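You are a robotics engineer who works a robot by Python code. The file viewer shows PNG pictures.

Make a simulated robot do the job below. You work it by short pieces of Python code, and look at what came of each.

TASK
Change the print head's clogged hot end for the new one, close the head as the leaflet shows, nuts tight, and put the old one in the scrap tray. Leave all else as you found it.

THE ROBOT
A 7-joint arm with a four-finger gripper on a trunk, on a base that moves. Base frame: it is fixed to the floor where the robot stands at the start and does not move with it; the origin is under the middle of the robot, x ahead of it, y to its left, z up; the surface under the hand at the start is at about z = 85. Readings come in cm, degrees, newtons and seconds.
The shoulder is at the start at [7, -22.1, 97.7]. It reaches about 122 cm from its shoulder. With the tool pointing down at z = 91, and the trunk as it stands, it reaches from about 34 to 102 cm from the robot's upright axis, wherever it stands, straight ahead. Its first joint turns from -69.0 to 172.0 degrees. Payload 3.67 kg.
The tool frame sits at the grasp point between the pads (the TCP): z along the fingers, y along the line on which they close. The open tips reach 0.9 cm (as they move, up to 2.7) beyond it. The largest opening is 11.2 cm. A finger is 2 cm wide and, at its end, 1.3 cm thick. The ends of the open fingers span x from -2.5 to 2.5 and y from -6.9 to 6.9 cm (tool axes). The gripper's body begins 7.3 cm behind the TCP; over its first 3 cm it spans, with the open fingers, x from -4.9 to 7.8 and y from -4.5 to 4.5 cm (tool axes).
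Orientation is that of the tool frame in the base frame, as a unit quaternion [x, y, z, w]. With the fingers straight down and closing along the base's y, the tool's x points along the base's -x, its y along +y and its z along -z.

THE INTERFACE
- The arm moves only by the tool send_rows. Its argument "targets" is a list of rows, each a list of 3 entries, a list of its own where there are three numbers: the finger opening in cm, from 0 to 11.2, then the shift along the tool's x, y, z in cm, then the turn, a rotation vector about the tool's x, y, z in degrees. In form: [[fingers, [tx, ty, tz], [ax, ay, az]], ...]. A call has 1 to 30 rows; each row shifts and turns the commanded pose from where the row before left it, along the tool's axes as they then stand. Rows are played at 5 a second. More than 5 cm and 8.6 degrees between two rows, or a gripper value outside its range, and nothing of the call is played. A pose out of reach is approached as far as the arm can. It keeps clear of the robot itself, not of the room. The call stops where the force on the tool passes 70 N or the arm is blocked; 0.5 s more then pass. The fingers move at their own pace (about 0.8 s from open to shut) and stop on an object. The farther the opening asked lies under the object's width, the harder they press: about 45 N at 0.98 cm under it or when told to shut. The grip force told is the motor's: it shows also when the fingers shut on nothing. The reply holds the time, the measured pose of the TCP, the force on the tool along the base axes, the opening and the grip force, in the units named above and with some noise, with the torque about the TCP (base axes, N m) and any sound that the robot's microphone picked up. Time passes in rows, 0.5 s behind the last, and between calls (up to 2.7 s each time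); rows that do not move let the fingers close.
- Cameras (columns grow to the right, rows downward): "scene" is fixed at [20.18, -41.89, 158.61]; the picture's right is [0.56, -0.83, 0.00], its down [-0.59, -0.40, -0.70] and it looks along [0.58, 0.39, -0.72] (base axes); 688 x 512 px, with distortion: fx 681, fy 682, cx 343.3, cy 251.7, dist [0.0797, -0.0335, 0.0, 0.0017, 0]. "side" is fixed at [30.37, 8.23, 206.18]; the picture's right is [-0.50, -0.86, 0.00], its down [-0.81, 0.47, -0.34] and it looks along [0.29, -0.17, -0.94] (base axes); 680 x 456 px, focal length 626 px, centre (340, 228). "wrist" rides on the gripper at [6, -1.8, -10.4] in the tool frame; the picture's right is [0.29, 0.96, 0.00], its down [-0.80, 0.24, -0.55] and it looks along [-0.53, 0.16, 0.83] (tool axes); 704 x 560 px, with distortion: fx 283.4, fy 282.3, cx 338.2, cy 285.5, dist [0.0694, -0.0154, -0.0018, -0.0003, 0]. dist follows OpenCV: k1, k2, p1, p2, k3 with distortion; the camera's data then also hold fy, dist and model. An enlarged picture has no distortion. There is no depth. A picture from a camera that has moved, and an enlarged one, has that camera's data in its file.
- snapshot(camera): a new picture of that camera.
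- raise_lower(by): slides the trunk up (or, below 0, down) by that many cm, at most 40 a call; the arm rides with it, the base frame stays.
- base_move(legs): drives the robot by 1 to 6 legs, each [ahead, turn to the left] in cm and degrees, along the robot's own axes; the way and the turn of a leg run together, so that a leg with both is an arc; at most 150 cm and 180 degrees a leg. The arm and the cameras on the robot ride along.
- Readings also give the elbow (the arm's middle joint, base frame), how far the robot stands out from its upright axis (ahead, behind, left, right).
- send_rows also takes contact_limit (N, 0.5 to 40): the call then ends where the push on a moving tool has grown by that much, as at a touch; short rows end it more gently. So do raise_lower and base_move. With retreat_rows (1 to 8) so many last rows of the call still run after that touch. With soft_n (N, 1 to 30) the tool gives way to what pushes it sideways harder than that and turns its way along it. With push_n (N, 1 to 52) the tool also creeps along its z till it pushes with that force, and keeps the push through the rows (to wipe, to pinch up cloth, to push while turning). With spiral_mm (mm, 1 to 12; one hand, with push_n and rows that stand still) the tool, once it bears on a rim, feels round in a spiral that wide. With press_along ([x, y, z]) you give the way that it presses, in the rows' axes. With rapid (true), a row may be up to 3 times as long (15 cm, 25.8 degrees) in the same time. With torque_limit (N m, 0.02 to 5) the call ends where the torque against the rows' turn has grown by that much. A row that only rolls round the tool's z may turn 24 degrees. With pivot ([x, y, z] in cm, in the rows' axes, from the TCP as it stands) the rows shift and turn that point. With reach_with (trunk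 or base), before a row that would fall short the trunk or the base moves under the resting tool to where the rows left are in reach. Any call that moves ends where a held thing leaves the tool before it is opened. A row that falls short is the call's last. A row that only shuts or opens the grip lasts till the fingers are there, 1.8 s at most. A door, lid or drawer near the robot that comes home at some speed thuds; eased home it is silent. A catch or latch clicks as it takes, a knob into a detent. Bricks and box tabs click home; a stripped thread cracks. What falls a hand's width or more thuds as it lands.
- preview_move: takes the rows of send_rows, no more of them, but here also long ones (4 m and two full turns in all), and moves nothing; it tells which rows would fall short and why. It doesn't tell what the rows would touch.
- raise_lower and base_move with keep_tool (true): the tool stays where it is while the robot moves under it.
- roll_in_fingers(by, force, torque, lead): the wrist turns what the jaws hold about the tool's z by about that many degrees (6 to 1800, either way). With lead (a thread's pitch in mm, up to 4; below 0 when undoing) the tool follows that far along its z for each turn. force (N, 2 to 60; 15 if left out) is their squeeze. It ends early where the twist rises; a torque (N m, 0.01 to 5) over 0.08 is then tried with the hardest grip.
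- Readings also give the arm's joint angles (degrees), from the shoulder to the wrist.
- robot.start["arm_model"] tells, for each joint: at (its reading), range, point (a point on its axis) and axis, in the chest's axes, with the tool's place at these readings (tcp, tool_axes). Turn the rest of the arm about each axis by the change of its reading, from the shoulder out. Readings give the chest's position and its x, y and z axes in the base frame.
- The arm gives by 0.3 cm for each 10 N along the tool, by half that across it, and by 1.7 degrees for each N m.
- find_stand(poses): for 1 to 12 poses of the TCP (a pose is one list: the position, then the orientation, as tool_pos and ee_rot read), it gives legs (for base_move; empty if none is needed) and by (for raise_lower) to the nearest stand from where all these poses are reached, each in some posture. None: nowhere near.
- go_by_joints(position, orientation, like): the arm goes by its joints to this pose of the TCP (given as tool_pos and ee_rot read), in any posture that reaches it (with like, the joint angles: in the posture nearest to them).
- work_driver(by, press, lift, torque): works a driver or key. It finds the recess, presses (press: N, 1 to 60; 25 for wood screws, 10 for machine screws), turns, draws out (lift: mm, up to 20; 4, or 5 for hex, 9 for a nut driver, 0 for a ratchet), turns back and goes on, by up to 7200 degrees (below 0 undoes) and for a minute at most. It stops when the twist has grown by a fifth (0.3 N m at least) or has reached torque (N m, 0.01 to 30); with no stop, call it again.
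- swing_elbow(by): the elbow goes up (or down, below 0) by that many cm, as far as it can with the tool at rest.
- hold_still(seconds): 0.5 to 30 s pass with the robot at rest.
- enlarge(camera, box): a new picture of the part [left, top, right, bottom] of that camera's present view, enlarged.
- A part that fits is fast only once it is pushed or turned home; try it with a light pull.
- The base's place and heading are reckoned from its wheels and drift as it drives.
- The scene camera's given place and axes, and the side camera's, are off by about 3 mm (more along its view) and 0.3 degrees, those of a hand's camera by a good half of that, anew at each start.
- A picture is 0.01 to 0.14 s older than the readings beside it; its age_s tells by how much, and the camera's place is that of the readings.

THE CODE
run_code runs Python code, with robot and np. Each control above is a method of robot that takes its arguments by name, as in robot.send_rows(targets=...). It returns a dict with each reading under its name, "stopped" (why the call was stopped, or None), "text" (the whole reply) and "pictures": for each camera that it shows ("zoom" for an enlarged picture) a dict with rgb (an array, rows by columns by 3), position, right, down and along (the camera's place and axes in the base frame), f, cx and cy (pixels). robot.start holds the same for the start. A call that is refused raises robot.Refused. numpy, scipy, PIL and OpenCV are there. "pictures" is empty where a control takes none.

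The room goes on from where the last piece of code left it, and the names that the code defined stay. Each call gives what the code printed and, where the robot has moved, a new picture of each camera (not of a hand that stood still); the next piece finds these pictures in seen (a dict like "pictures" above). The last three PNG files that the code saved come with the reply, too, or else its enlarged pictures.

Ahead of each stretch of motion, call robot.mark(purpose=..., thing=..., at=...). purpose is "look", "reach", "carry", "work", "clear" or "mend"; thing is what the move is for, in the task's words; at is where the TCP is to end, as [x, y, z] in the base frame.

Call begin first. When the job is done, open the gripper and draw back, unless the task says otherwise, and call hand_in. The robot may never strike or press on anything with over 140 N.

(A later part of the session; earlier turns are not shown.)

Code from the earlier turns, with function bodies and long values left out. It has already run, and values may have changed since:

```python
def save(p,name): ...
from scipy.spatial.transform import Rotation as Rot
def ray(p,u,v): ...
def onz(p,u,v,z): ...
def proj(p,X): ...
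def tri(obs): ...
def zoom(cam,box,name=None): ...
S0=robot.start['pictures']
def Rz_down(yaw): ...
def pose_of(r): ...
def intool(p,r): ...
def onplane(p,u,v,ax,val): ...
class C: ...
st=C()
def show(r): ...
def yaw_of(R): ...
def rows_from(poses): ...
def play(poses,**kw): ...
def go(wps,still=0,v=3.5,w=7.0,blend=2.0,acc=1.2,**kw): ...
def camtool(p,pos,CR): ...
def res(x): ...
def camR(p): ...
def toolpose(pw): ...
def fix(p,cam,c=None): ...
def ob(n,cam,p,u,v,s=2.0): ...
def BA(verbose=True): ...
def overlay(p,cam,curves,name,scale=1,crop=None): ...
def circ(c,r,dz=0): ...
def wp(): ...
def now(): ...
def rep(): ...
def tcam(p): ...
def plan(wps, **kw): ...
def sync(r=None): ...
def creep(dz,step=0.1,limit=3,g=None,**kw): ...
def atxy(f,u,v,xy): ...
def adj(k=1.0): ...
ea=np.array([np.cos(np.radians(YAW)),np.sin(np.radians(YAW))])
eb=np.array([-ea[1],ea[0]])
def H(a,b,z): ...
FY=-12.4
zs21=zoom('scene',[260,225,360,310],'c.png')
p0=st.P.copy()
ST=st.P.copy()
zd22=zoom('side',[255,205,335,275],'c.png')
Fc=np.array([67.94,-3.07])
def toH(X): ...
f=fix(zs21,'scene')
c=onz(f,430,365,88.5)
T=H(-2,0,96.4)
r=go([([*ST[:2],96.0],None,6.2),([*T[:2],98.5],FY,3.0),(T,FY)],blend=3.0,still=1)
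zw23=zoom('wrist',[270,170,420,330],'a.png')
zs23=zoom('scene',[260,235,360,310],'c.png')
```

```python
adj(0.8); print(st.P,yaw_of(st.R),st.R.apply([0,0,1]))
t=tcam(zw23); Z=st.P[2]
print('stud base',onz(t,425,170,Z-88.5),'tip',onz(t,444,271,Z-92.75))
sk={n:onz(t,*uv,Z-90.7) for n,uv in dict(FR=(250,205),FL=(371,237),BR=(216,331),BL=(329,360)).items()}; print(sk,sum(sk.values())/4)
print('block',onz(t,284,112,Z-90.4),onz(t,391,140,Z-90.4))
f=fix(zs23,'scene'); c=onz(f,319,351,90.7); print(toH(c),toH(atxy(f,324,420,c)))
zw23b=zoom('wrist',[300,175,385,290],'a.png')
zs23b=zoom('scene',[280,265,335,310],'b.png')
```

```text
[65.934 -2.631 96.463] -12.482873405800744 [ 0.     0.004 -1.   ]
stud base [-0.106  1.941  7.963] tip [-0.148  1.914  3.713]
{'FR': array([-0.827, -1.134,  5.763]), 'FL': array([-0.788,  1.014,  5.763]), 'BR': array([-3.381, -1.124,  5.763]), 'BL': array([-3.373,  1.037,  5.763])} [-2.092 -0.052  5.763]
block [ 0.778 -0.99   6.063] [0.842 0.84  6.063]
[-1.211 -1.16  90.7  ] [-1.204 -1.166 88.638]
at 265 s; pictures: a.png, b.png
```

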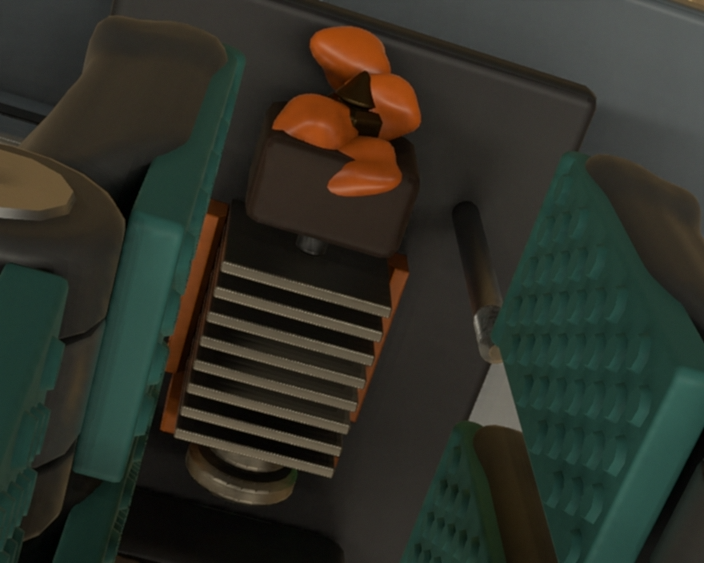

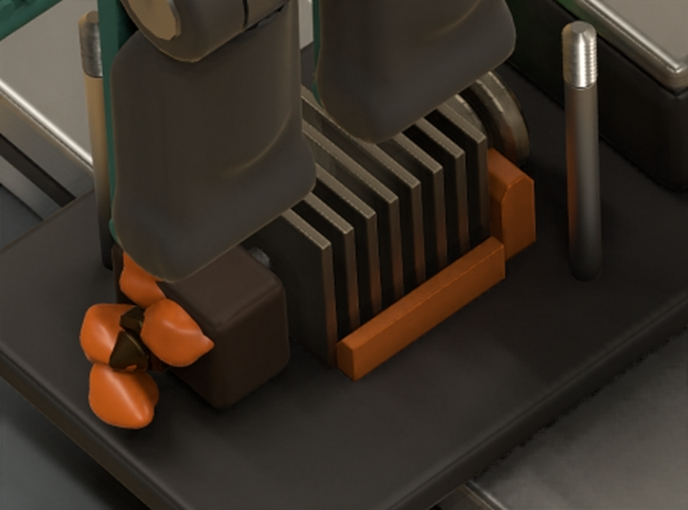

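```python
c=st.P+st.R.apply([-0.12,-0.055,4.4]); HG=np.array([c[0],c[1],92.0]); print(HG,toH(HG))
r=go([([c[0],c[1],95.7],FY),(HG,FY)],v=0.6,blend=0.3,contact_limit=3)
assert not r['stopped']
zw24a=zoom('wrist',[270,170,420,330],'b.png')
r=play([(HG,st.R,2.5),(HG,st.R,1.7),(HG,st.R,1.7),(HG,st.R,1.7)])
rep()
zw24=zoom('wrist',[270,170,420,330],'a.png')
zs24=zoom('scene',[260,235,360,310],'c.png')
```

```text
[66.041 -2.693 92.   ] [-1.936 -0.043 92.   ]
{'stopped': None, 'time_s': 267.3, 'tool_pos': [66.16, -2.59, 91.83], 'ee_rot': [0.108, 0.994, 0.0, -0.004], 'ft_force': [0.2, -0.6, -0.2], 'ft_torque': [0.01, 0.01, -0.04], 'grip_width': 3.03, 'finger_force': 0.1, 'joint angles': [158.2, -10.7, 14.0, 108.6, 6.2, -48.2, 25.3]}
  meas-cmd [ 0.119  0.103 -0.17 ] rot [ 0.05   0.456 -0.002] yaw -12.4
   ["joints allow a turn about the tool's z of: [20.0, -250.0]"]
{'stopped': None, 'time_s': 268.7, 'tool_pos': [66.17, -2.58, 91.87], 'ee_rot': [0.108, 0.994, 0.001, -0.004], 'ft_force': [-0.1, 0.8, 0.9], 'ft_torque': [0.02, 0.0, -0.02], 'grip_width': 2.17, 'finger_force': 17.2, 'joint angles': [158.2, -10.7, 14.0, 108.5, 6.2, -48.2, 25.3]}
  meas-cmd [ 0.129  0.113 -0.13 ] rot [ 0.163  0.443 -0.002] yaw -12.4
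   ['mean force: [-0.05, 0.63, 0.42]', "joints allow a turn about the tool's z of: [20.0, -250.0]"]
true [66.216 -2.653 91.933] true-cmd [ 0.175  0.04  -0.067] rot [ 0.035  0.348 -0.11 ]
at 269 s; pictures: scene, wrist, side, b.png, a.png, c.png
```

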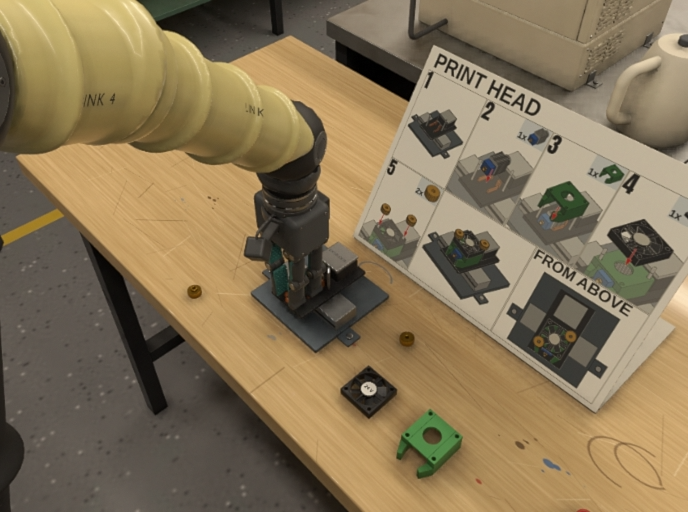

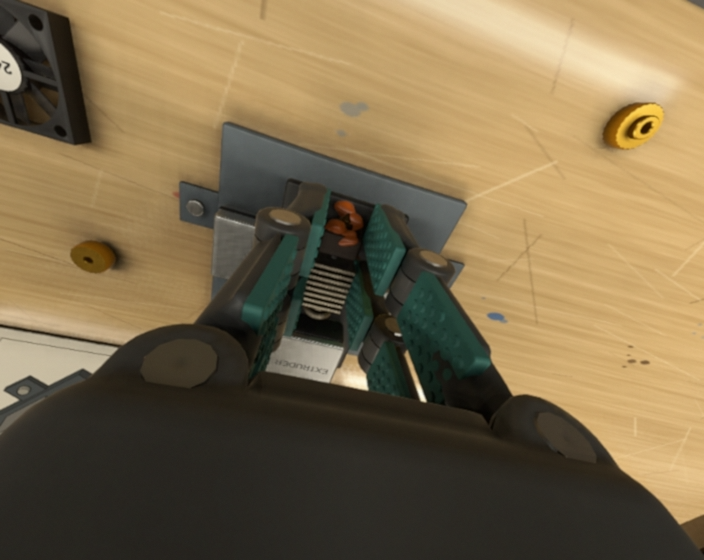

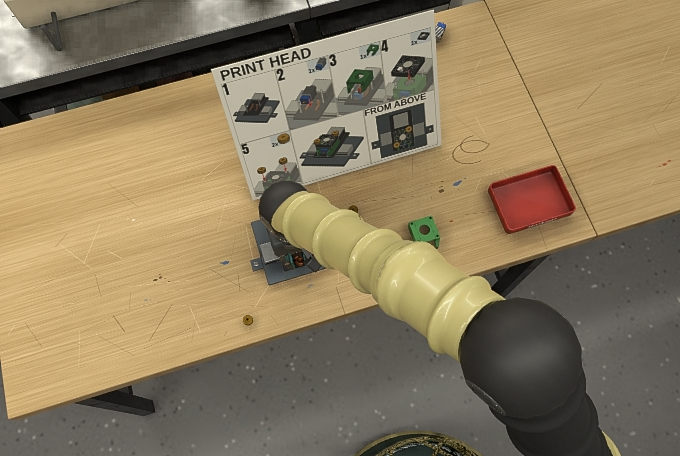

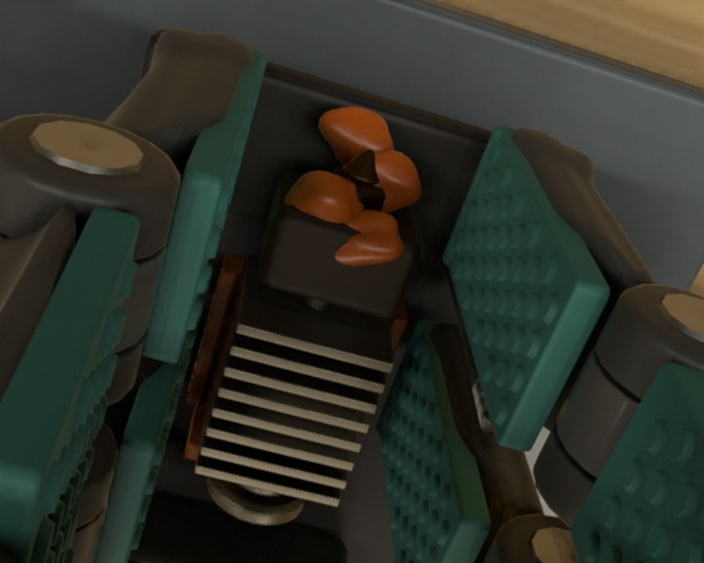

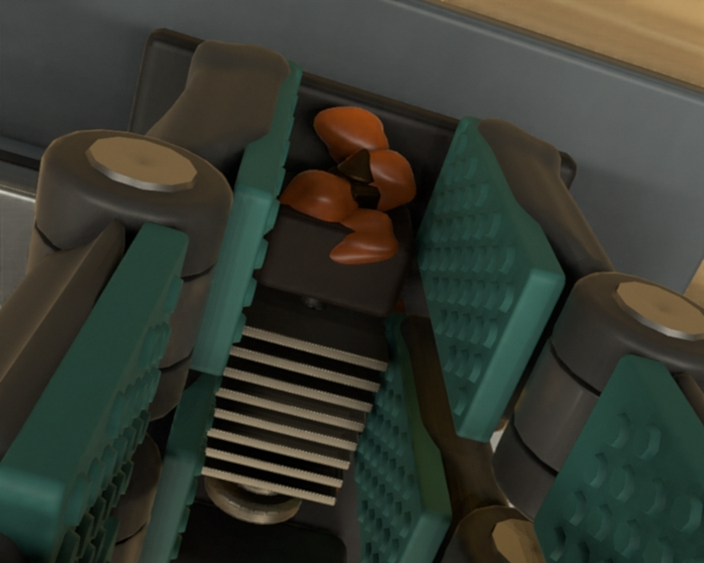

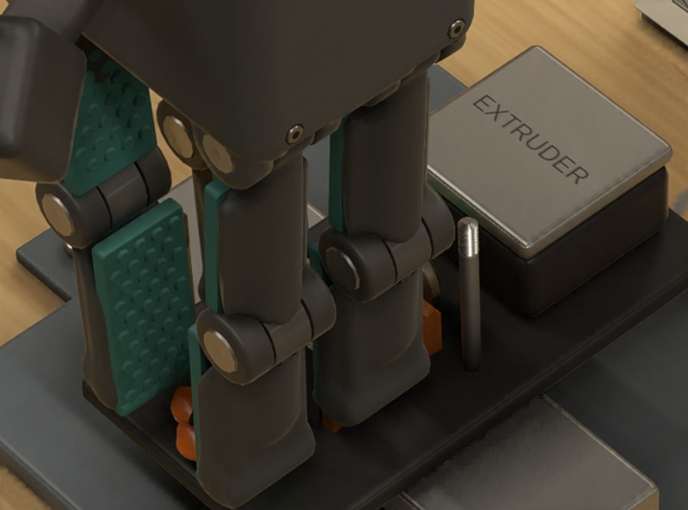

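```python
adj(0.85); HG=st.P.copy(); HGR=st.R; print(HG,toH(HG)); ref_hot=wp()
sd=fix(S0['side'],'side')
cs=[onz(sd,*uv,87.3) for uv in [(489,183),(556,166),(575,211),(506,233)]]; TR=np.mean(cs,0); print(cs,TR)
robot.mark(purpose='carry',thing='old hot end',at=[float(TR[0]-2),float(TR[1]+0.4),88.9])
r=go([(HG+[0,0,5.0],None,None)],v=0.6,contact_limit=8)
rep(); HUP=st.P.copy()
zw25=zoom('wrist',[270,170,420,330],'a.png'); ref_hot_up=wp()
zs25=zoom('scene',[260,235,360,310],'c.png')
zd25=zoom('side',[478,155,588,243],'b.png')
```

```text
[66.17  -2.628 91.916] [-1.824  0.049 91.916]
[array([ 60.331, -44.84 ,  87.3  ]), array([ 56.463, -59.15 ,  87.3  ]), array([ 46.391, -56.388,  87.3  ]), array([ 49.585, -41.505,  87.3  ])] [ 53.193 -50.471  87.3  ]
{'stopped': None, 'time_s': 271.2, 'tool_pos': [65.96, -2.64, 97.01], 'ee_rot': [0.108, 0.994, 0.001, -0.004], 'ft_force': [-0.4, 0.8, -0.4], 'ft_torque': [0.04, -0.01, 0.0], 'grip_width': 2.17, 'finger_force': 17.7, 'joint angles': [161.5, -10.0, 14.2, 106.4, 6.0, -53.7, 25.5]}
  meas-cmd [-0.21  -0.012  0.094] rot [0.079 0.107 0.046] yaw -12.4
   ["joints allow a turn about the tool's z of: [20.0, -250.0]"]
true [66.109 -2.667 97.023] true-cmd [-0.061 -0.039  0.107] rot [ 0.016  0.107 -0.117]
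at 271 s; pictures: scene, wrist, side, a.png, c.png, b.png
```

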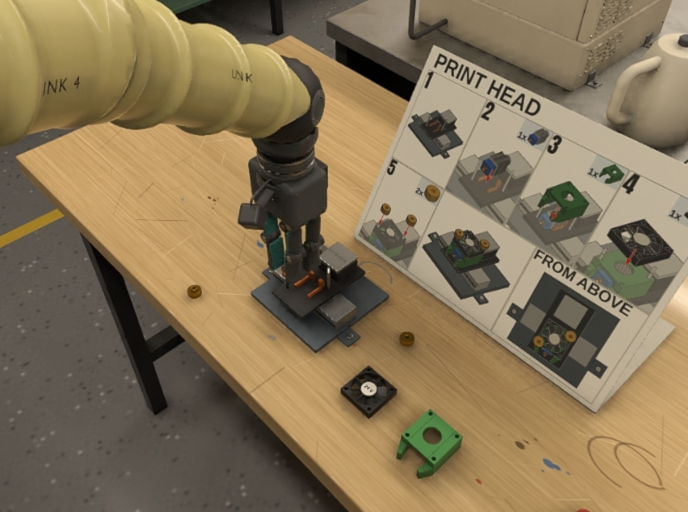

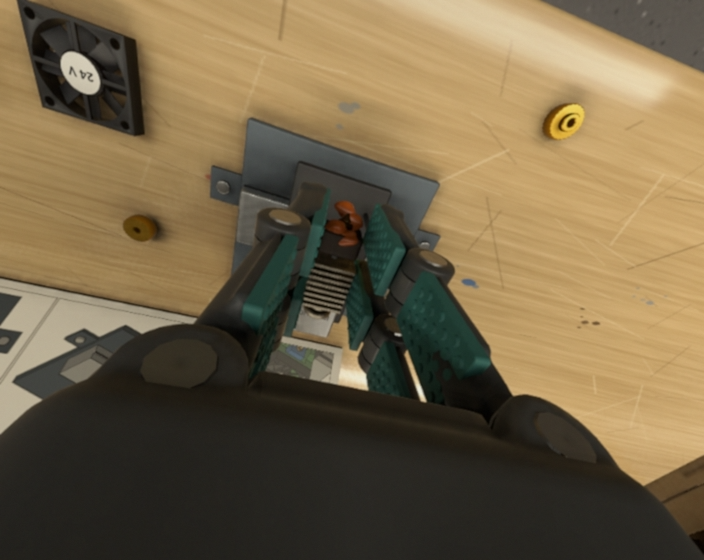

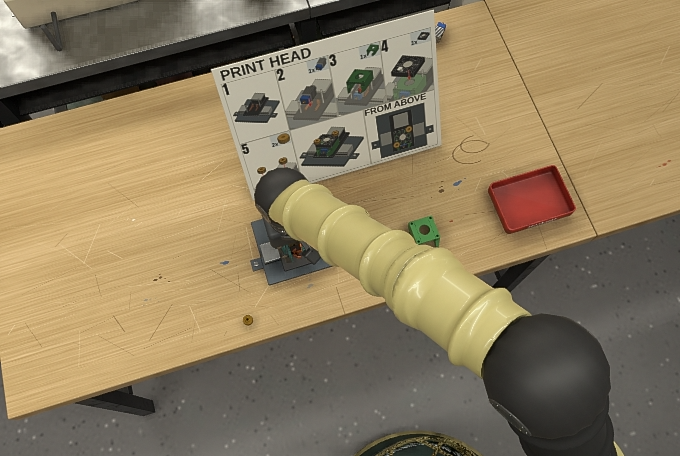

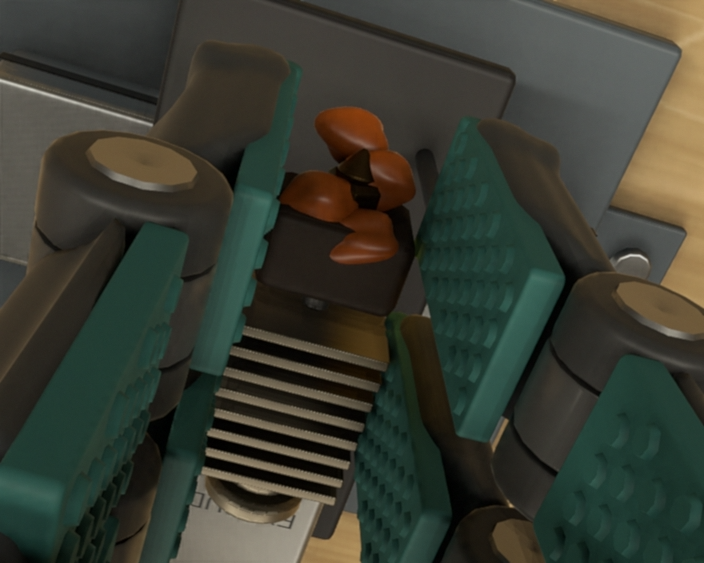

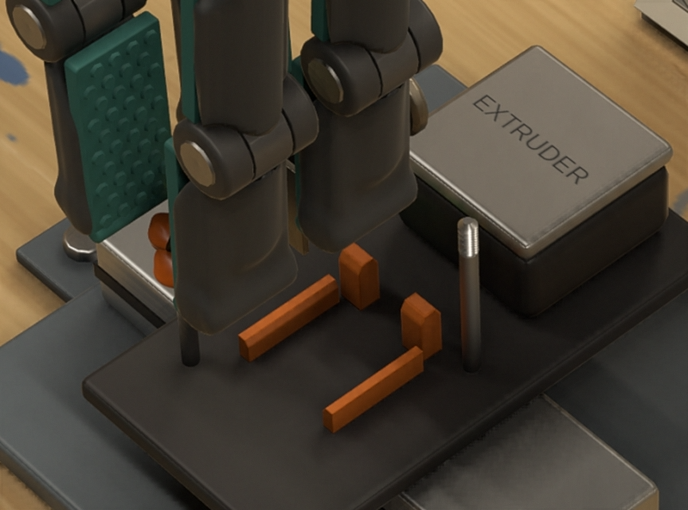

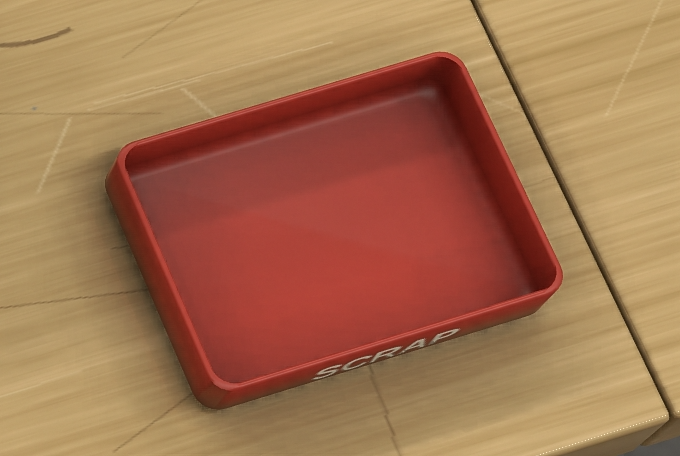

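```python
f=fix(zd25,'side')
c=onz(f,212,408,85.12); print('rim',atxy(f,222,388,c))
cs=[onz(f,*uv,87.9) for uv in [(116,146),(457,46),(568,289),(217,394)]]; TR=np.mean(cs,0); print(cs,TR)
TP=np.array([TR[0]-0.2,TR[1]-0.8])
p0=st.P.copy()
r=go([(p0+[0,0,1.8],None,None),([*TP,98.0],76),([*TP,89.6],None,None,2.0)],blend=4.0,v=4.0)
assert not r['stopped']
adj(0.5)
r=creep(-1.4,step=0.12,limit=2.5)
sync()
zd26=zoom('side',[418,8,466,56],'a.png')
zs26=zoom('scene',[275,255,345,310],'b.png')
zd26b=zoom('side',[272,222,316,272],'c.png')
```

```text
rim [ 49.721 -42.673  87.192]
[array([ 60.068, -44.687,  87.9  ]), array([ 56.769, -59.028,  87.9  ]), array([ 46.147, -56.441,  87.9  ]), array([ 49.502, -42.06 ,  87.9  ])] [ 53.122 -50.554  87.9  ]
{'stopped': None, 'time_s': 276.2, 'tool_pos': [52.87, -51.47, 89.7], 'ee_rot': [-0.616, 0.788, -0.003, 0.002], 'ft_force': [-0.2, -0.6, -0.4], 'ft_torque': [-0.05, 0.0, -0.02], 'grip_width': 2.17, 'finger_force': 17.5, 'joint angles': [153.0, 87.3, 42.6, 120.5, -80.2, -101.9, -42.8]}
  meas-cmd [-0.052 -0.116  0.1  ] rot [-0.13  -0.392  0.031] yaw 76.03
   ["joints allow a turn about the tool's z of: [210.0, -120.0]"]
{'stopped': "stopped in row 9: the force on the tool changed by as much as was asked; the commanded pose now lies on the row's line, as far along as the tool got", 'time_s': 278.4, 'tool_pos': [52.81, -51.53, 89.03], 'ee_rot': [-0.616, 0.788, -0.003, 0.002], 'ft_force': [-0.6, 0.1, -0.1], 'ft_torque': [0.0, 0.0, -0.01], 'grip_width': 2.17, 'finger_force': 17.6, 'joint angles': [152.7, 87.7, 42.3, 120.9, -80.8, -101.5, -42.7]}
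  meas-cmd [-0.087 -0.088  0.764] rot [-0.069 -0.204  0.092] yaw 76.03
   ["joints allow a turn about the tool's z of: [210.0, -120.0]", "stopped in row 9: the force on the tool changed by as much as was asked; the commanded pose now lies on the row's line, as far along as the tool got"]
sync [ 52.81 -51.53  89.03] [ 52.782 -51.48   89.016] 75.92745410163555 [ 0.006 -0.002 -1.   ]
at 278 s; pictures: scene, wrist, side, a.png, b.png, c.png
```

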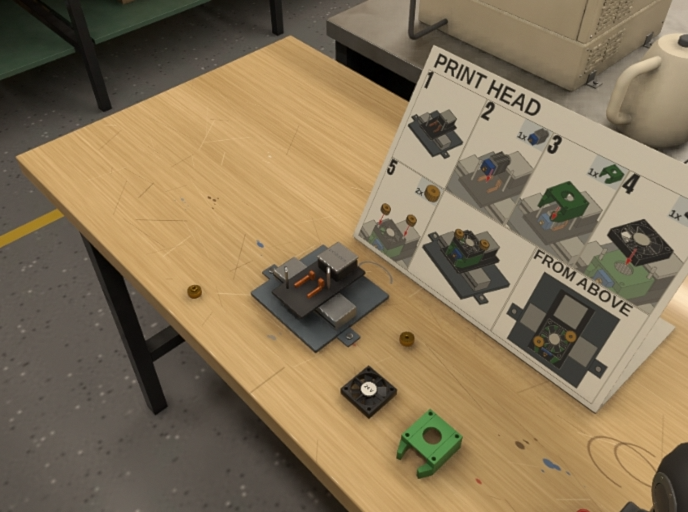

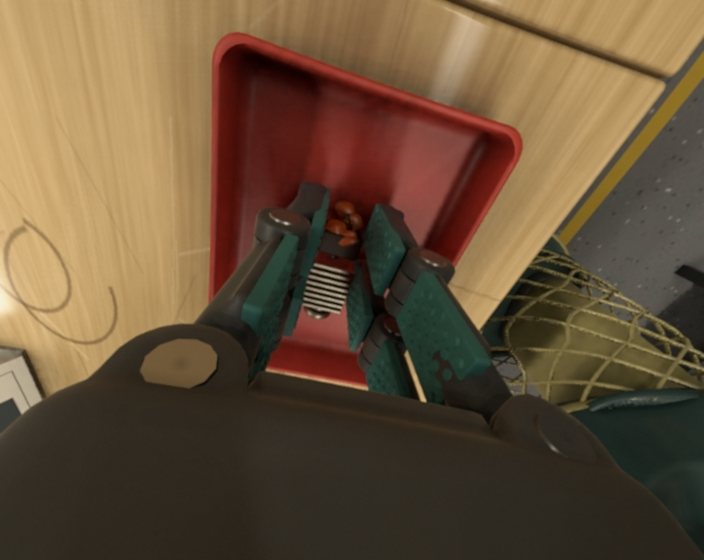

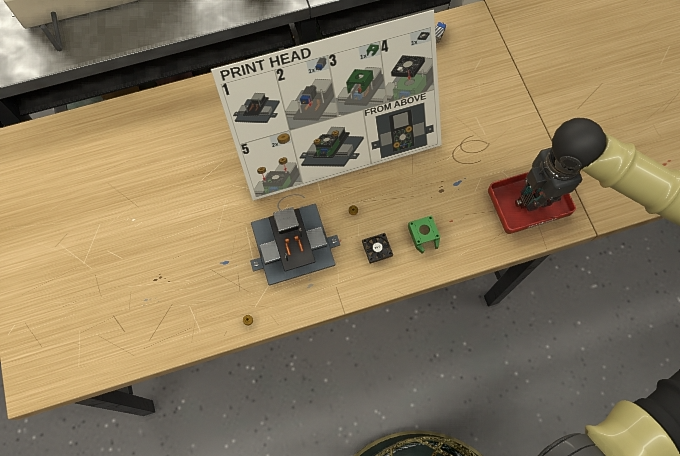

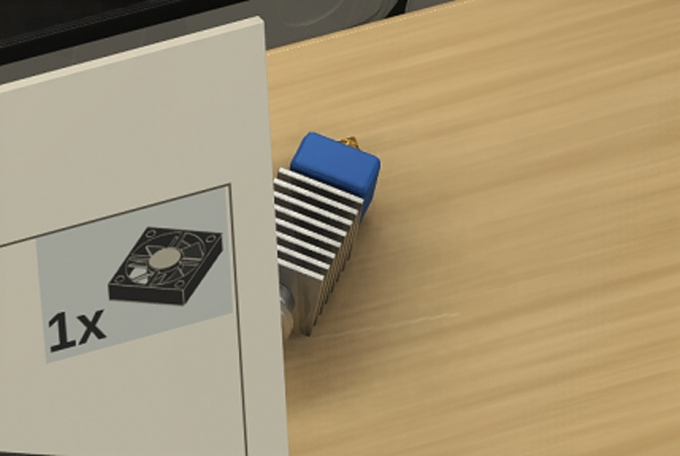

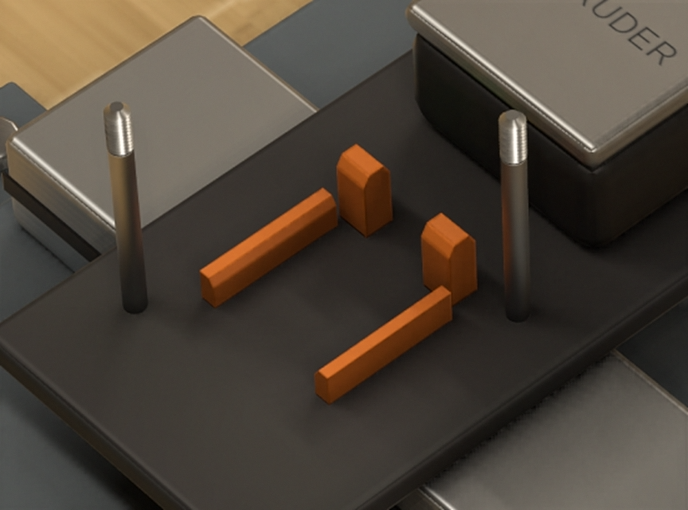

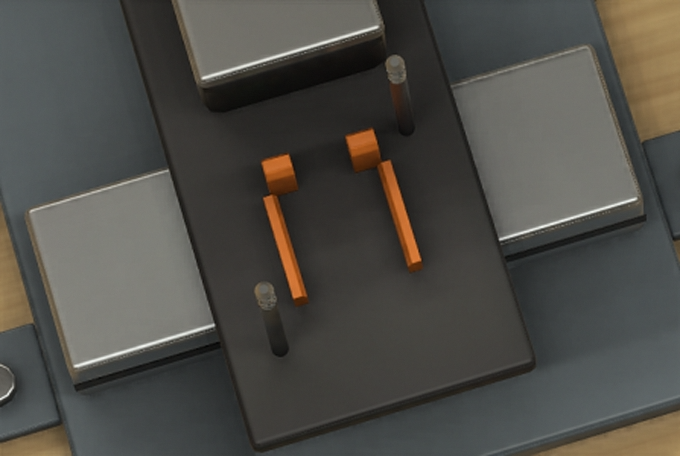

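```python
print(st.r['text'])
f=fix(zd26,'side'); z=87.3
A=onz(f,282,169,z);B=onz(f,363,200,z);Cc=onz(f,324,278,z)
print(A,B,Cc,np.linalg.norm(A-B),np.linalg.norm(B-Cc),atxy(f,307,336,Cc))
dn_=(B-Cc)/np.linalg.norm(B-Cc); dw=(A-B)/np.linalg.norm(A-B); print(np.degrees(np.arctan2(dn_[1],dn_[0])),np.degrees(np.arctan2(dw[1],dw[0]))-90)
ctr=(A+Cc)/2; print('sink centre',ctr)
# leaflet's right side
sd=fix(S0['side'],'side'); sc=fix(S0['scene'],'scene')
TL=tri([(sc,434,46),(sd,211,68)])[0]; print('TL',TL,'TR',onz(f,262,17,TL[2]),'foot',onz(sc,675,328,85.12),onz(sc,596,411,85.12))
print('table back edge',onz(f,268,50,85.12),onz(f,470,2,85.12))
ny=np.degrees(np.arctan2(dn_[1],dn_[0]))+180
G=ctr+dn_*1.95; G[2]=88.6
def prev(wps):
    ps=[(np.array(P,float),(y if isinstance(y,Rot) else Rz_down(y)),st.g) for P,y in wps]
    return robot.preview_move(targets=rows_from(ps))['text']
print(G,ny); print(prev([(st.P+[0,0,8],76),([G[0],G[1],97],ny),(G,ny)]))
```

```text
time_s: 278.4
tool_pos: [52.81, -51.53, 89.03]
ee_rot: [-0.616, 0.788, -0.003, 0.002]
ft_force: [-0.6, 0.1, -0.1]
ft_torque: [0.0, 0.0, -0.01]
grip_width: 2.17
finger_force: 17.6
joint angles: [152.7, 87.7, 42.3, 120.9, -80.8, -101.5, -42.7]
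elbow: [11.5, -73.8, 100.93]
joints allow a turn about the tool's z of: [210.0, -120.0]
trunk travel left (down, up): [-42.9, 41.1]
robot x, y, heading: [0.05, -0.09, 0.1]
stands out: [58.6, 28.0, 30.0, 82.3]
chest position: [0.04, -0.16, 98.09]
chest axes: [[1.0, 0.0, -0.0002], [0.0, 1.0, 0.0007], [0.0002, -0.0007, 1.0]]
stopped in row 9: the force on the tool changed by as much as was asked; the commanded pose now lies on the row's line, as far along as the tool got
[ 98.624 -56.803  87.3  ] [ 96.898 -57.988  87.3  ] [ 95.505 -55.954  87.3  ] 2.093838790026258 2.4654935095883457 [ 95.556 -55.903  85.031]
-55.58346098798467 -55.525058345148096
sink centre [ 97.065 -56.379  87.3  ]
TL [ 97.141  -4.171 111.339] TR [ 87.976 -45.257 111.339] foot [ 91.981 -45.75   85.12 ] [ 73.924 -41.636  85.12 ]
table back edge [103.003 -59.632  85.12 ] [101.69  -64.731  85.12 ]
[ 98.167 -57.987  88.6  ] 124.41653901201533
every row is in reach
at 278 s; pictures: scene, wrist, side
```

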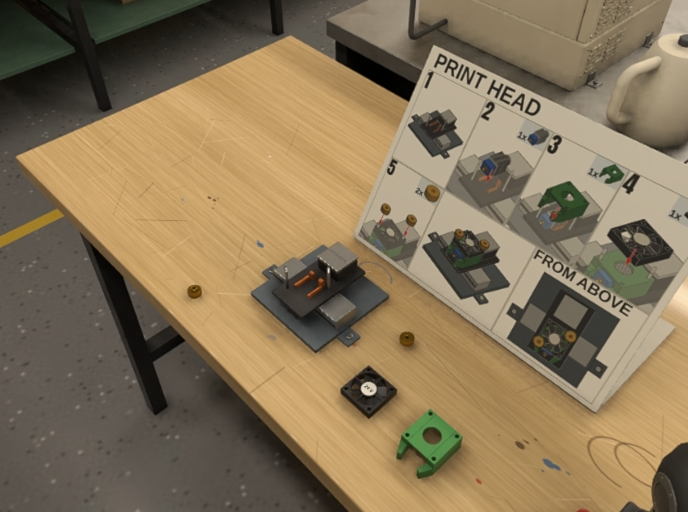

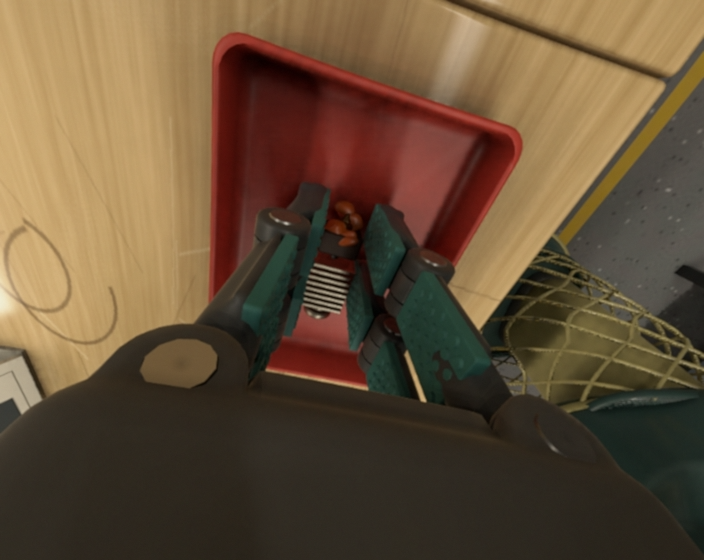

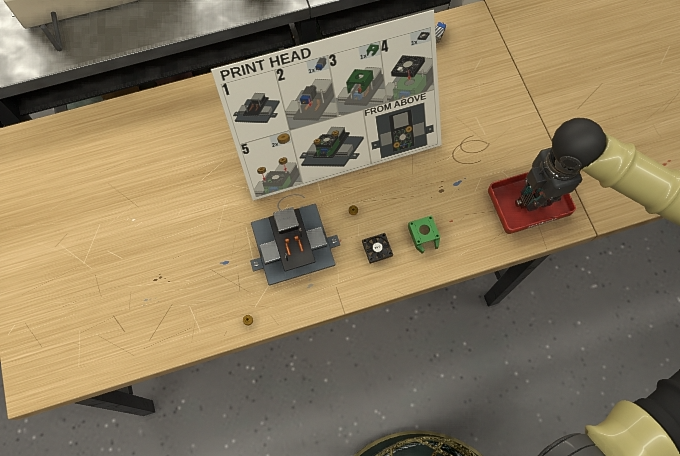

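```python
robot.mark(purpose='clear',thing='old hot end',at=[float(st.P[0]),float(st.P[1]),93.0])
r=play([(st.P,st.R,2.7),(st.P+[0,0,0.03],st.R,3.6)]+[(st.P+[0,0,z],st.R,3.6) for z in (0.4,1.4)])
robot.mark(purpose='reach',thing='new hot end',at=[float(x) for x in G])
p0=st.P.copy()
r=go([([p0[0],p0[1],97.0],None,3.6),([72,-59,98],95),([89,-60,97],112)],blend=4.0,v=4.0)
print(r['elbow'],r['chest position'])
```

```text
{'stopped': None, 'time_s': 280.1, 'tool_pos': [52.82, -51.57, 90.38], 'ee_rot': [-0.616, 0.788, -0.002, 0.003], 'ft_force': [-1.0, 0.3, -0.2], 'ft_torque': [-0.02, -0.01, 0.05], 'grip_width': 3.6, 'finger_force': 0.1, 'joint angles': [153.5, 87.2, 42.9, 120.4, -79.7, -102.5, -42.7]}
  meas-cmd [ 0.024 -0.065 -0.043] rot [ 0.152 -0.047  0.104] yaw 76.03
   ["joints allow a turn about the tool's z of: [210.0, -120.0]"]
{'stopped': None, 'time_s': 283.9, 'tool_pos': [89.02, -59.88, 96.93], 'ee_rot': [0.829, -0.559, -0.001, 0.002], 'ft_force': [-0.3, -1.1, -0.6], 'ft_torque': [0.01, -0.02, 0.01], 'grip_width': 3.6, 'finger_force': 0.2, 'joint angles': [121.8, 45.3, 50.6, 53.5, -63.7, -91.3, -111.3]}
  meas-cmd [ 0.02  0.12 -0.07] rot [-0.126  0.223  0.016] yaw 112.02
   ["joints allow a turn about the tool's z of: [320.0, -60.0]"]
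[41.2, -57.36, 116.59] [0.03, -0.14, 98.24]
at 284 s; pictures: scene, wrist, side
```

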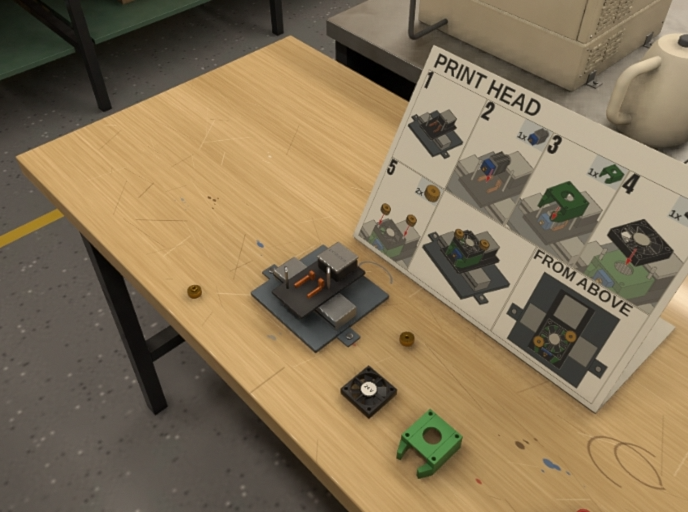

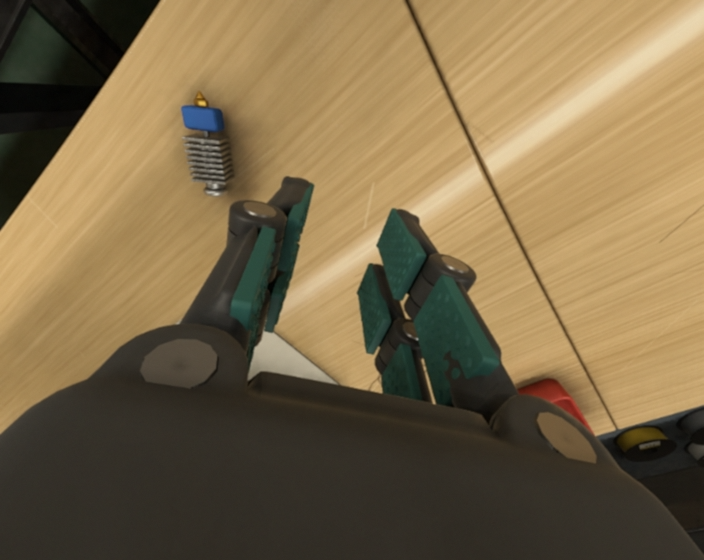

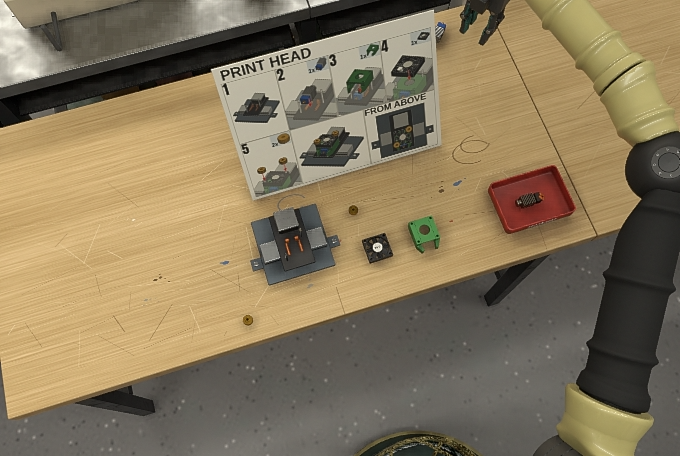

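```python
adj(0.7)
zw27=zoom('wrist',[145,85,275,205],'a.png')
zd27=zoom('side',[478,155,588,243],'b.png')
zl2=zoom('scene',[510,118,556,152],'c.png')
```

```text
at 284 s; pictures: a.png, b.png, c.png
```

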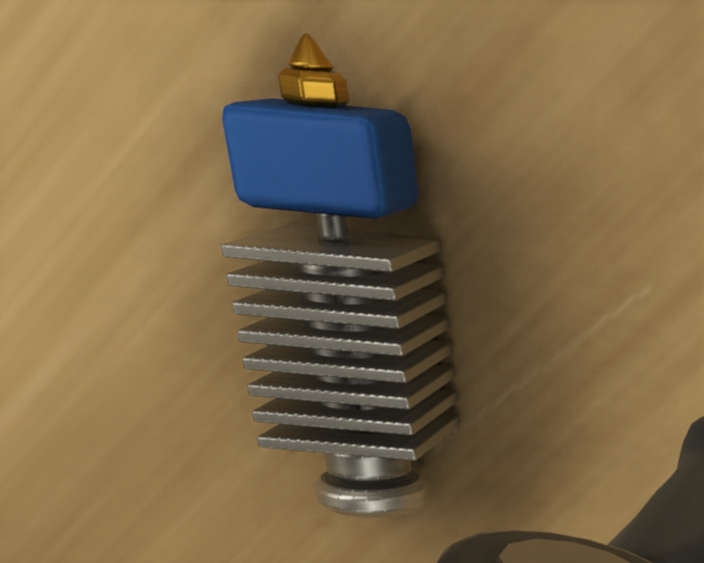

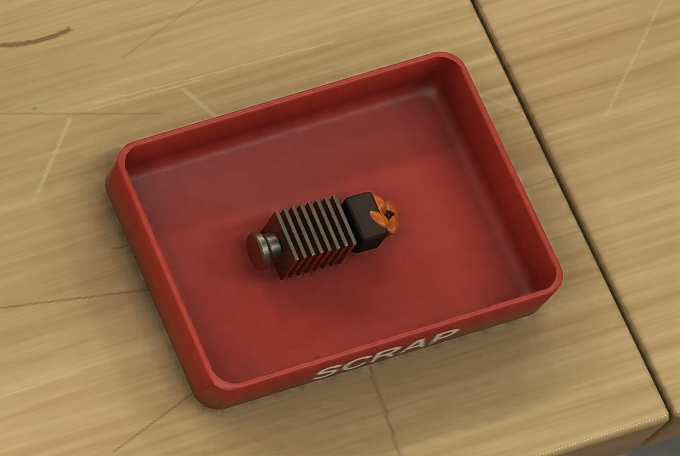

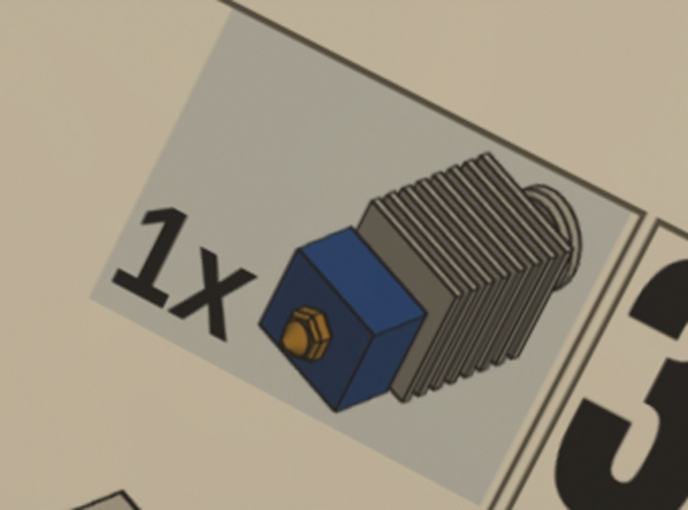

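```python
t=tcam(zw27)
def tobase(t,P,R): 
    q=dict(t); q['position']=P+R.apply(t['position'])
    for k in('right','down','along'): q[k]=R.apply(t[k])
    return q
f=tobase(t,st.P,st.R)
q=[onz(f,*uv,87.32) for uv in [(222,246),(390,261),(415,458),(258,447)]]; print(q,[np.linalg.norm(q[i]-q[i-1]) for i in range(4)])
ctr=np.mean(q,0); dn_=(q[0]+q[1]-q[2]-q[3]); dn_/=np.linalg.norm(dn_); dw=q[0]+q[3]-q[1]-q[2]
a1=np.degrees(np.arctan2(dn_[1],dn_[0])); a2=np.degrees(np.arctan2(dw[1],dw[0]))-90; print(ctr,a1,a2)
ny=(a1+a2)/2+180
# old hot end in the hand
tt=tcam(zw24a); ko={n:onz(tt,*uv,91.9-90.7) for n,uv in dict(FR=(239,324),FL=(392,363),BR=(195,473),BL=(338,506)).items()}; print(ko,sum(ko.values())/4)
G=ctr+dn_*1.97; G[2]=88.6
print(G,ny,prev([([G[0],G[1],94.5],ny),(G,ny)]))
r=go([([G[0]-0.3,G[1]-0.3,94.5],ny),([G[0],G[1],91.5],ny)],v=2.0,blend=2.5,still=1)
print(r['elbow'],r['chest position']); rep()
zw28=zoom('wrist',[270,170,420,330],'a.png')
```

```text
[array([ 98.831, -56.897,  87.32 ]), array([ 97.042, -58.11 ,  87.32 ]), array([ 95.632, -56.012,  87.32 ]), array([ 97.425, -54.763,  87.32 ])] [np.float64(2.5561773278231628), np.float64(2.161798940936187), np.float64(2.5280137100900926), np.float64(2.18454277194806)]
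[ 97.232 -56.446  87.32 ] -56.3542203444063 -55.504603740357766
{'FR': array([-0.56 , -1.035,  1.2  ]), 'FL': array([-0.544,  1.069,  1.2  ]), 'BR': array([-3.122, -1.05 ,  1.2  ]), 'BL': array([-3.107,  1.102,  1.2  ])} [-1.833  0.022  1.2  ]
[ 98.324 -58.086  88.6  ] 124.07058795761796 every row is in reach
{'stopped': None, 'time_s': 286.2, 'tool_pos': [98.28, -58.0, 91.4], 'ee_rot': [0.883, -0.469, 0.0, 0.002], 'ft_force': [-0.3, -1.4, -0.1], 'ft_torque': [0.02, 0.02, -0.02], 'grip_width': 3.6, 'finger_force': 0.0, 'joint angles': [107.0, 30.7, 53.6, 24.4, -59.4, -92.6, -134.2]}
  meas-cmd [-0.044  0.086 -0.1  ] rot [-0.202  0.107 -0.02 ] yaw 124.05
   ["joints allow a turn about the tool's z of: [310.0, -30.0]"]
[51.84, -45.98, 109.53] [-0.02, -0.08, 98.2]
true [ 98.571 -57.88   91.371] true-cmd [ 0.247  0.205 -0.129] rot [-0.133  0.23  -0.076]
at 286 s; pictures: scene, wrist, side, a.png
```

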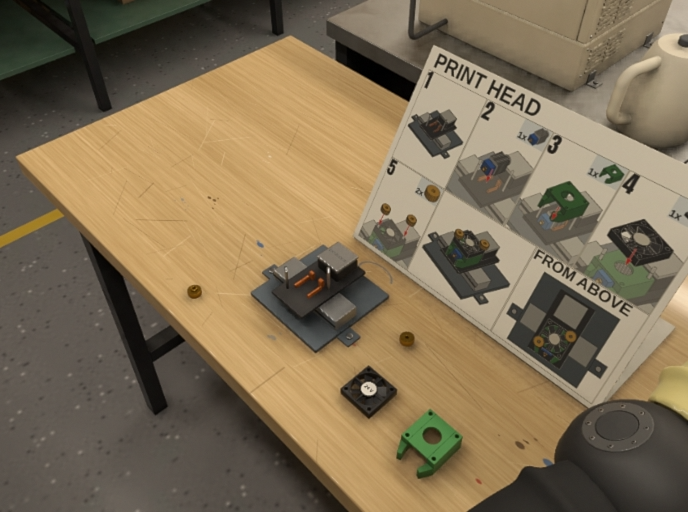

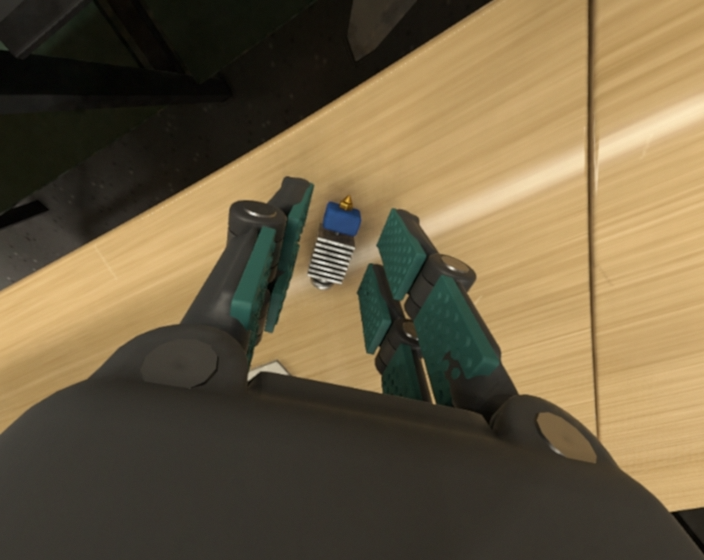

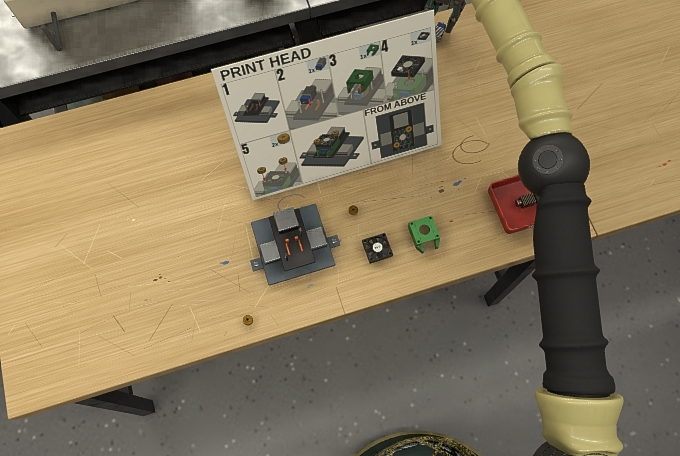

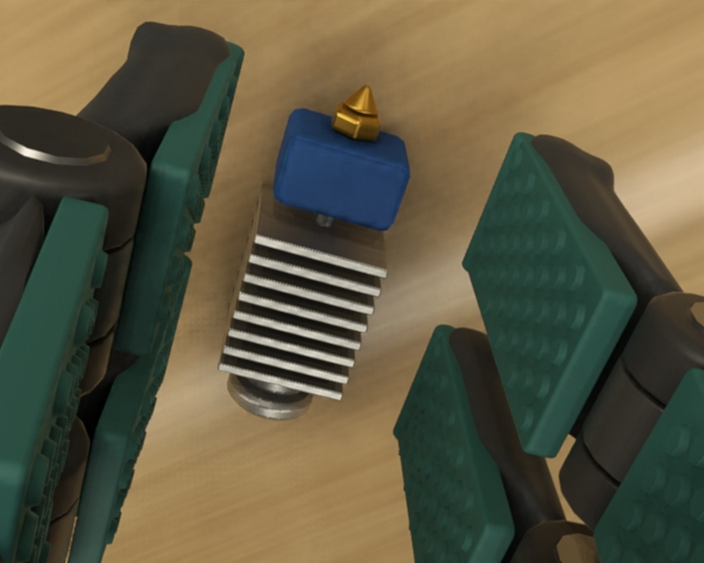

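```python
adj(0.6); print(st.P)
t=tcam(zw28); zt=st.P[2]-87.32
def sink(t,uvs,zt):
    q=[onz(t,*uv,zt) for uv in uvs]  # FR FL BL BR
    c=np.mean(q,0); d1=q[0]+q[1]-q[2]-q[3]; d2=q[1]+q[2]-q[0]-q[3]
    print('ctr',c,'len',np.linalg.norm(d1)/2,'wid',np.linalg.norm(d2)/2,'ang',np.degrees(np.arctan2(d1[1],d1[0])),np.degrees(np.arctan2(d2[1],d2[0]))-90); return c
c=sink(t,[(257,234),(387,270),(341,400),(218,369)],zt)
sink(tcam(zw24a),[(239,324),(392,363),(338,506),(195,473)],1.2)
G=st.P+st.R.apply([c[0]+1.97,c[1],zt-1.33]); print(G)
r=go([(G+[0,0,1.6],ny),(G,ny)],v=1.0,blend=0.3,contact_limit=5)
assert not r['stopped']
r=play([(G,st.R,2.5),(G,st.R,1.7),(G,st.R,1.7),(G,st.R,1.7)])
rep()
zw29=zoom('wrist',[270,170,420,330],'a.png')
```

```text
[ 98.385 -57.998  91.431]
ctr [-1.848  0.092  4.111] len 2.5645552489771326 wid 2.145535177931226 ang -0.22719887095645006 -0.09330891674171937
ctr [-1.833  0.022  1.2  ] len 2.562576395225458 wid 2.128093342807851 ang -0.21129964366877207 -0.426352942724634
[ 98.372 -58.156  88.65 ]
{'stopped': None, 'time_s': 287.8, 'tool_pos': [98.38, -58.27, 88.7], 'ee_rot': [0.883, -0.47, 0.002, -0.003], 'ft_force': [0.0, -0.1, 0.7], 'ft_torque': [-0.01, 0.0, 0.0], 'grip_width': 3.6, 'finger_force': 0.1, 'joint angles': [106.3, 32.2, 53.2, 27.4, -58.9, -89.9, -133.2]}
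  meas-cmd [ 0.008 -0.114  0.05 ] rot [ 0.196 -0.364 -0.121] yaw 123.95
   ["joints allow a turn about the tool's z of: [310.0, -40.0]"]
{'stopped': None, 'time_s': 289.2, 'tool_pos': [98.28, -58.28, 88.54], 'ee_rot': [0.885, -0.466, 0.001, -0.003], 'ft_force': [0.2, -0.6, -0.7], 'ft_torque': [0.01, 0.01, 0.0], 'grip_width': 2.21, 'finger_force': 18.4, 'joint angles': [106.4, 32.2, 53.2, 27.4, -58.9, -90.0, -133.7]}
  meas-cmd [-0.092 -0.124 -0.11 ] rot [ 0.25  -0.262  0.391] yaw 124.46
   ['mean force: [0.17, 0.08, 0.13]', "joints allow a turn about the tool's z of: [310.0, -40.0]"]
true [ 98.332 -58.268  88.647] true-cmd [-0.04  -0.113 -0.003] rot [ 0.264 -0.127  0.274]
at 289 s; pictures: scene, wrist, side, a.png
```

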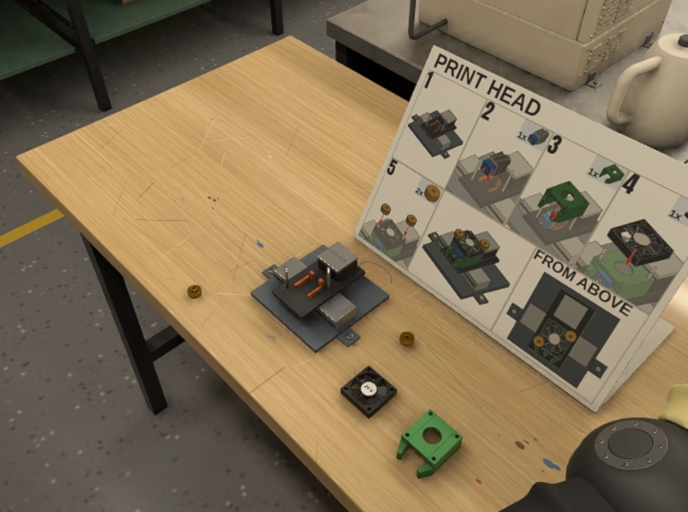

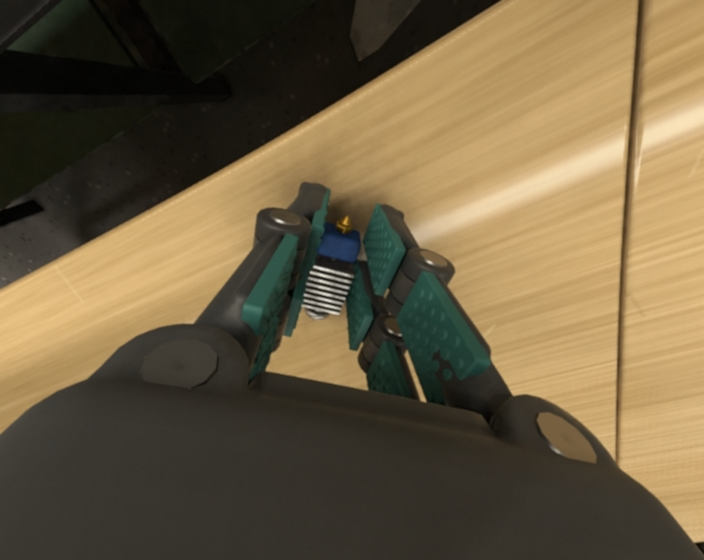

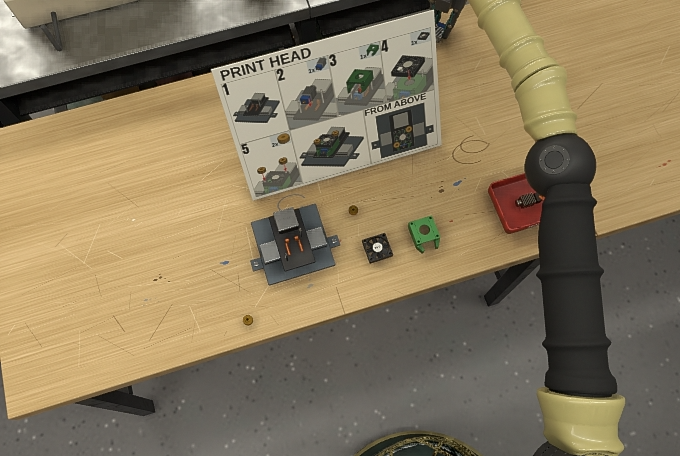

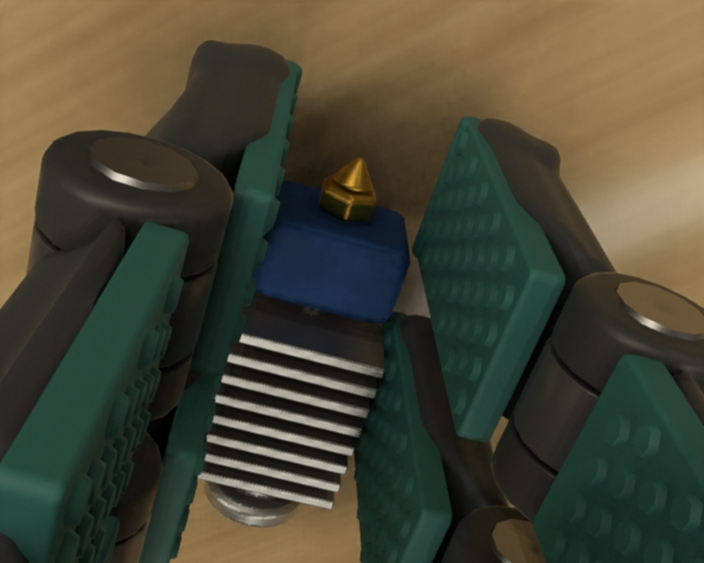

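```python
adj(0.6)
T=np.array([66.0,-2.62,97.0])
robot.mark(purpose='carry',thing='new hot end',at=[66.0,-2.62,92.0])
p0=st.P.copy()
wps=[(p0+[-0.2,0,4.5],None,None,1.5),([89,-60,97],112),([66,-56,99],70),([63.5,-25,100],15),([*T[:2],100],FY),(T,FY)]
print(prev([(w_[0],st.R if w_[1] is None else w_[1]) for w_ in wps]))
ps=plan(wps,v=4.3,blend=6.0,w=7.5); print(len(ps))
```

```text
every row is in reach
27
at 289 s; pictures: scene, wrist, side
```

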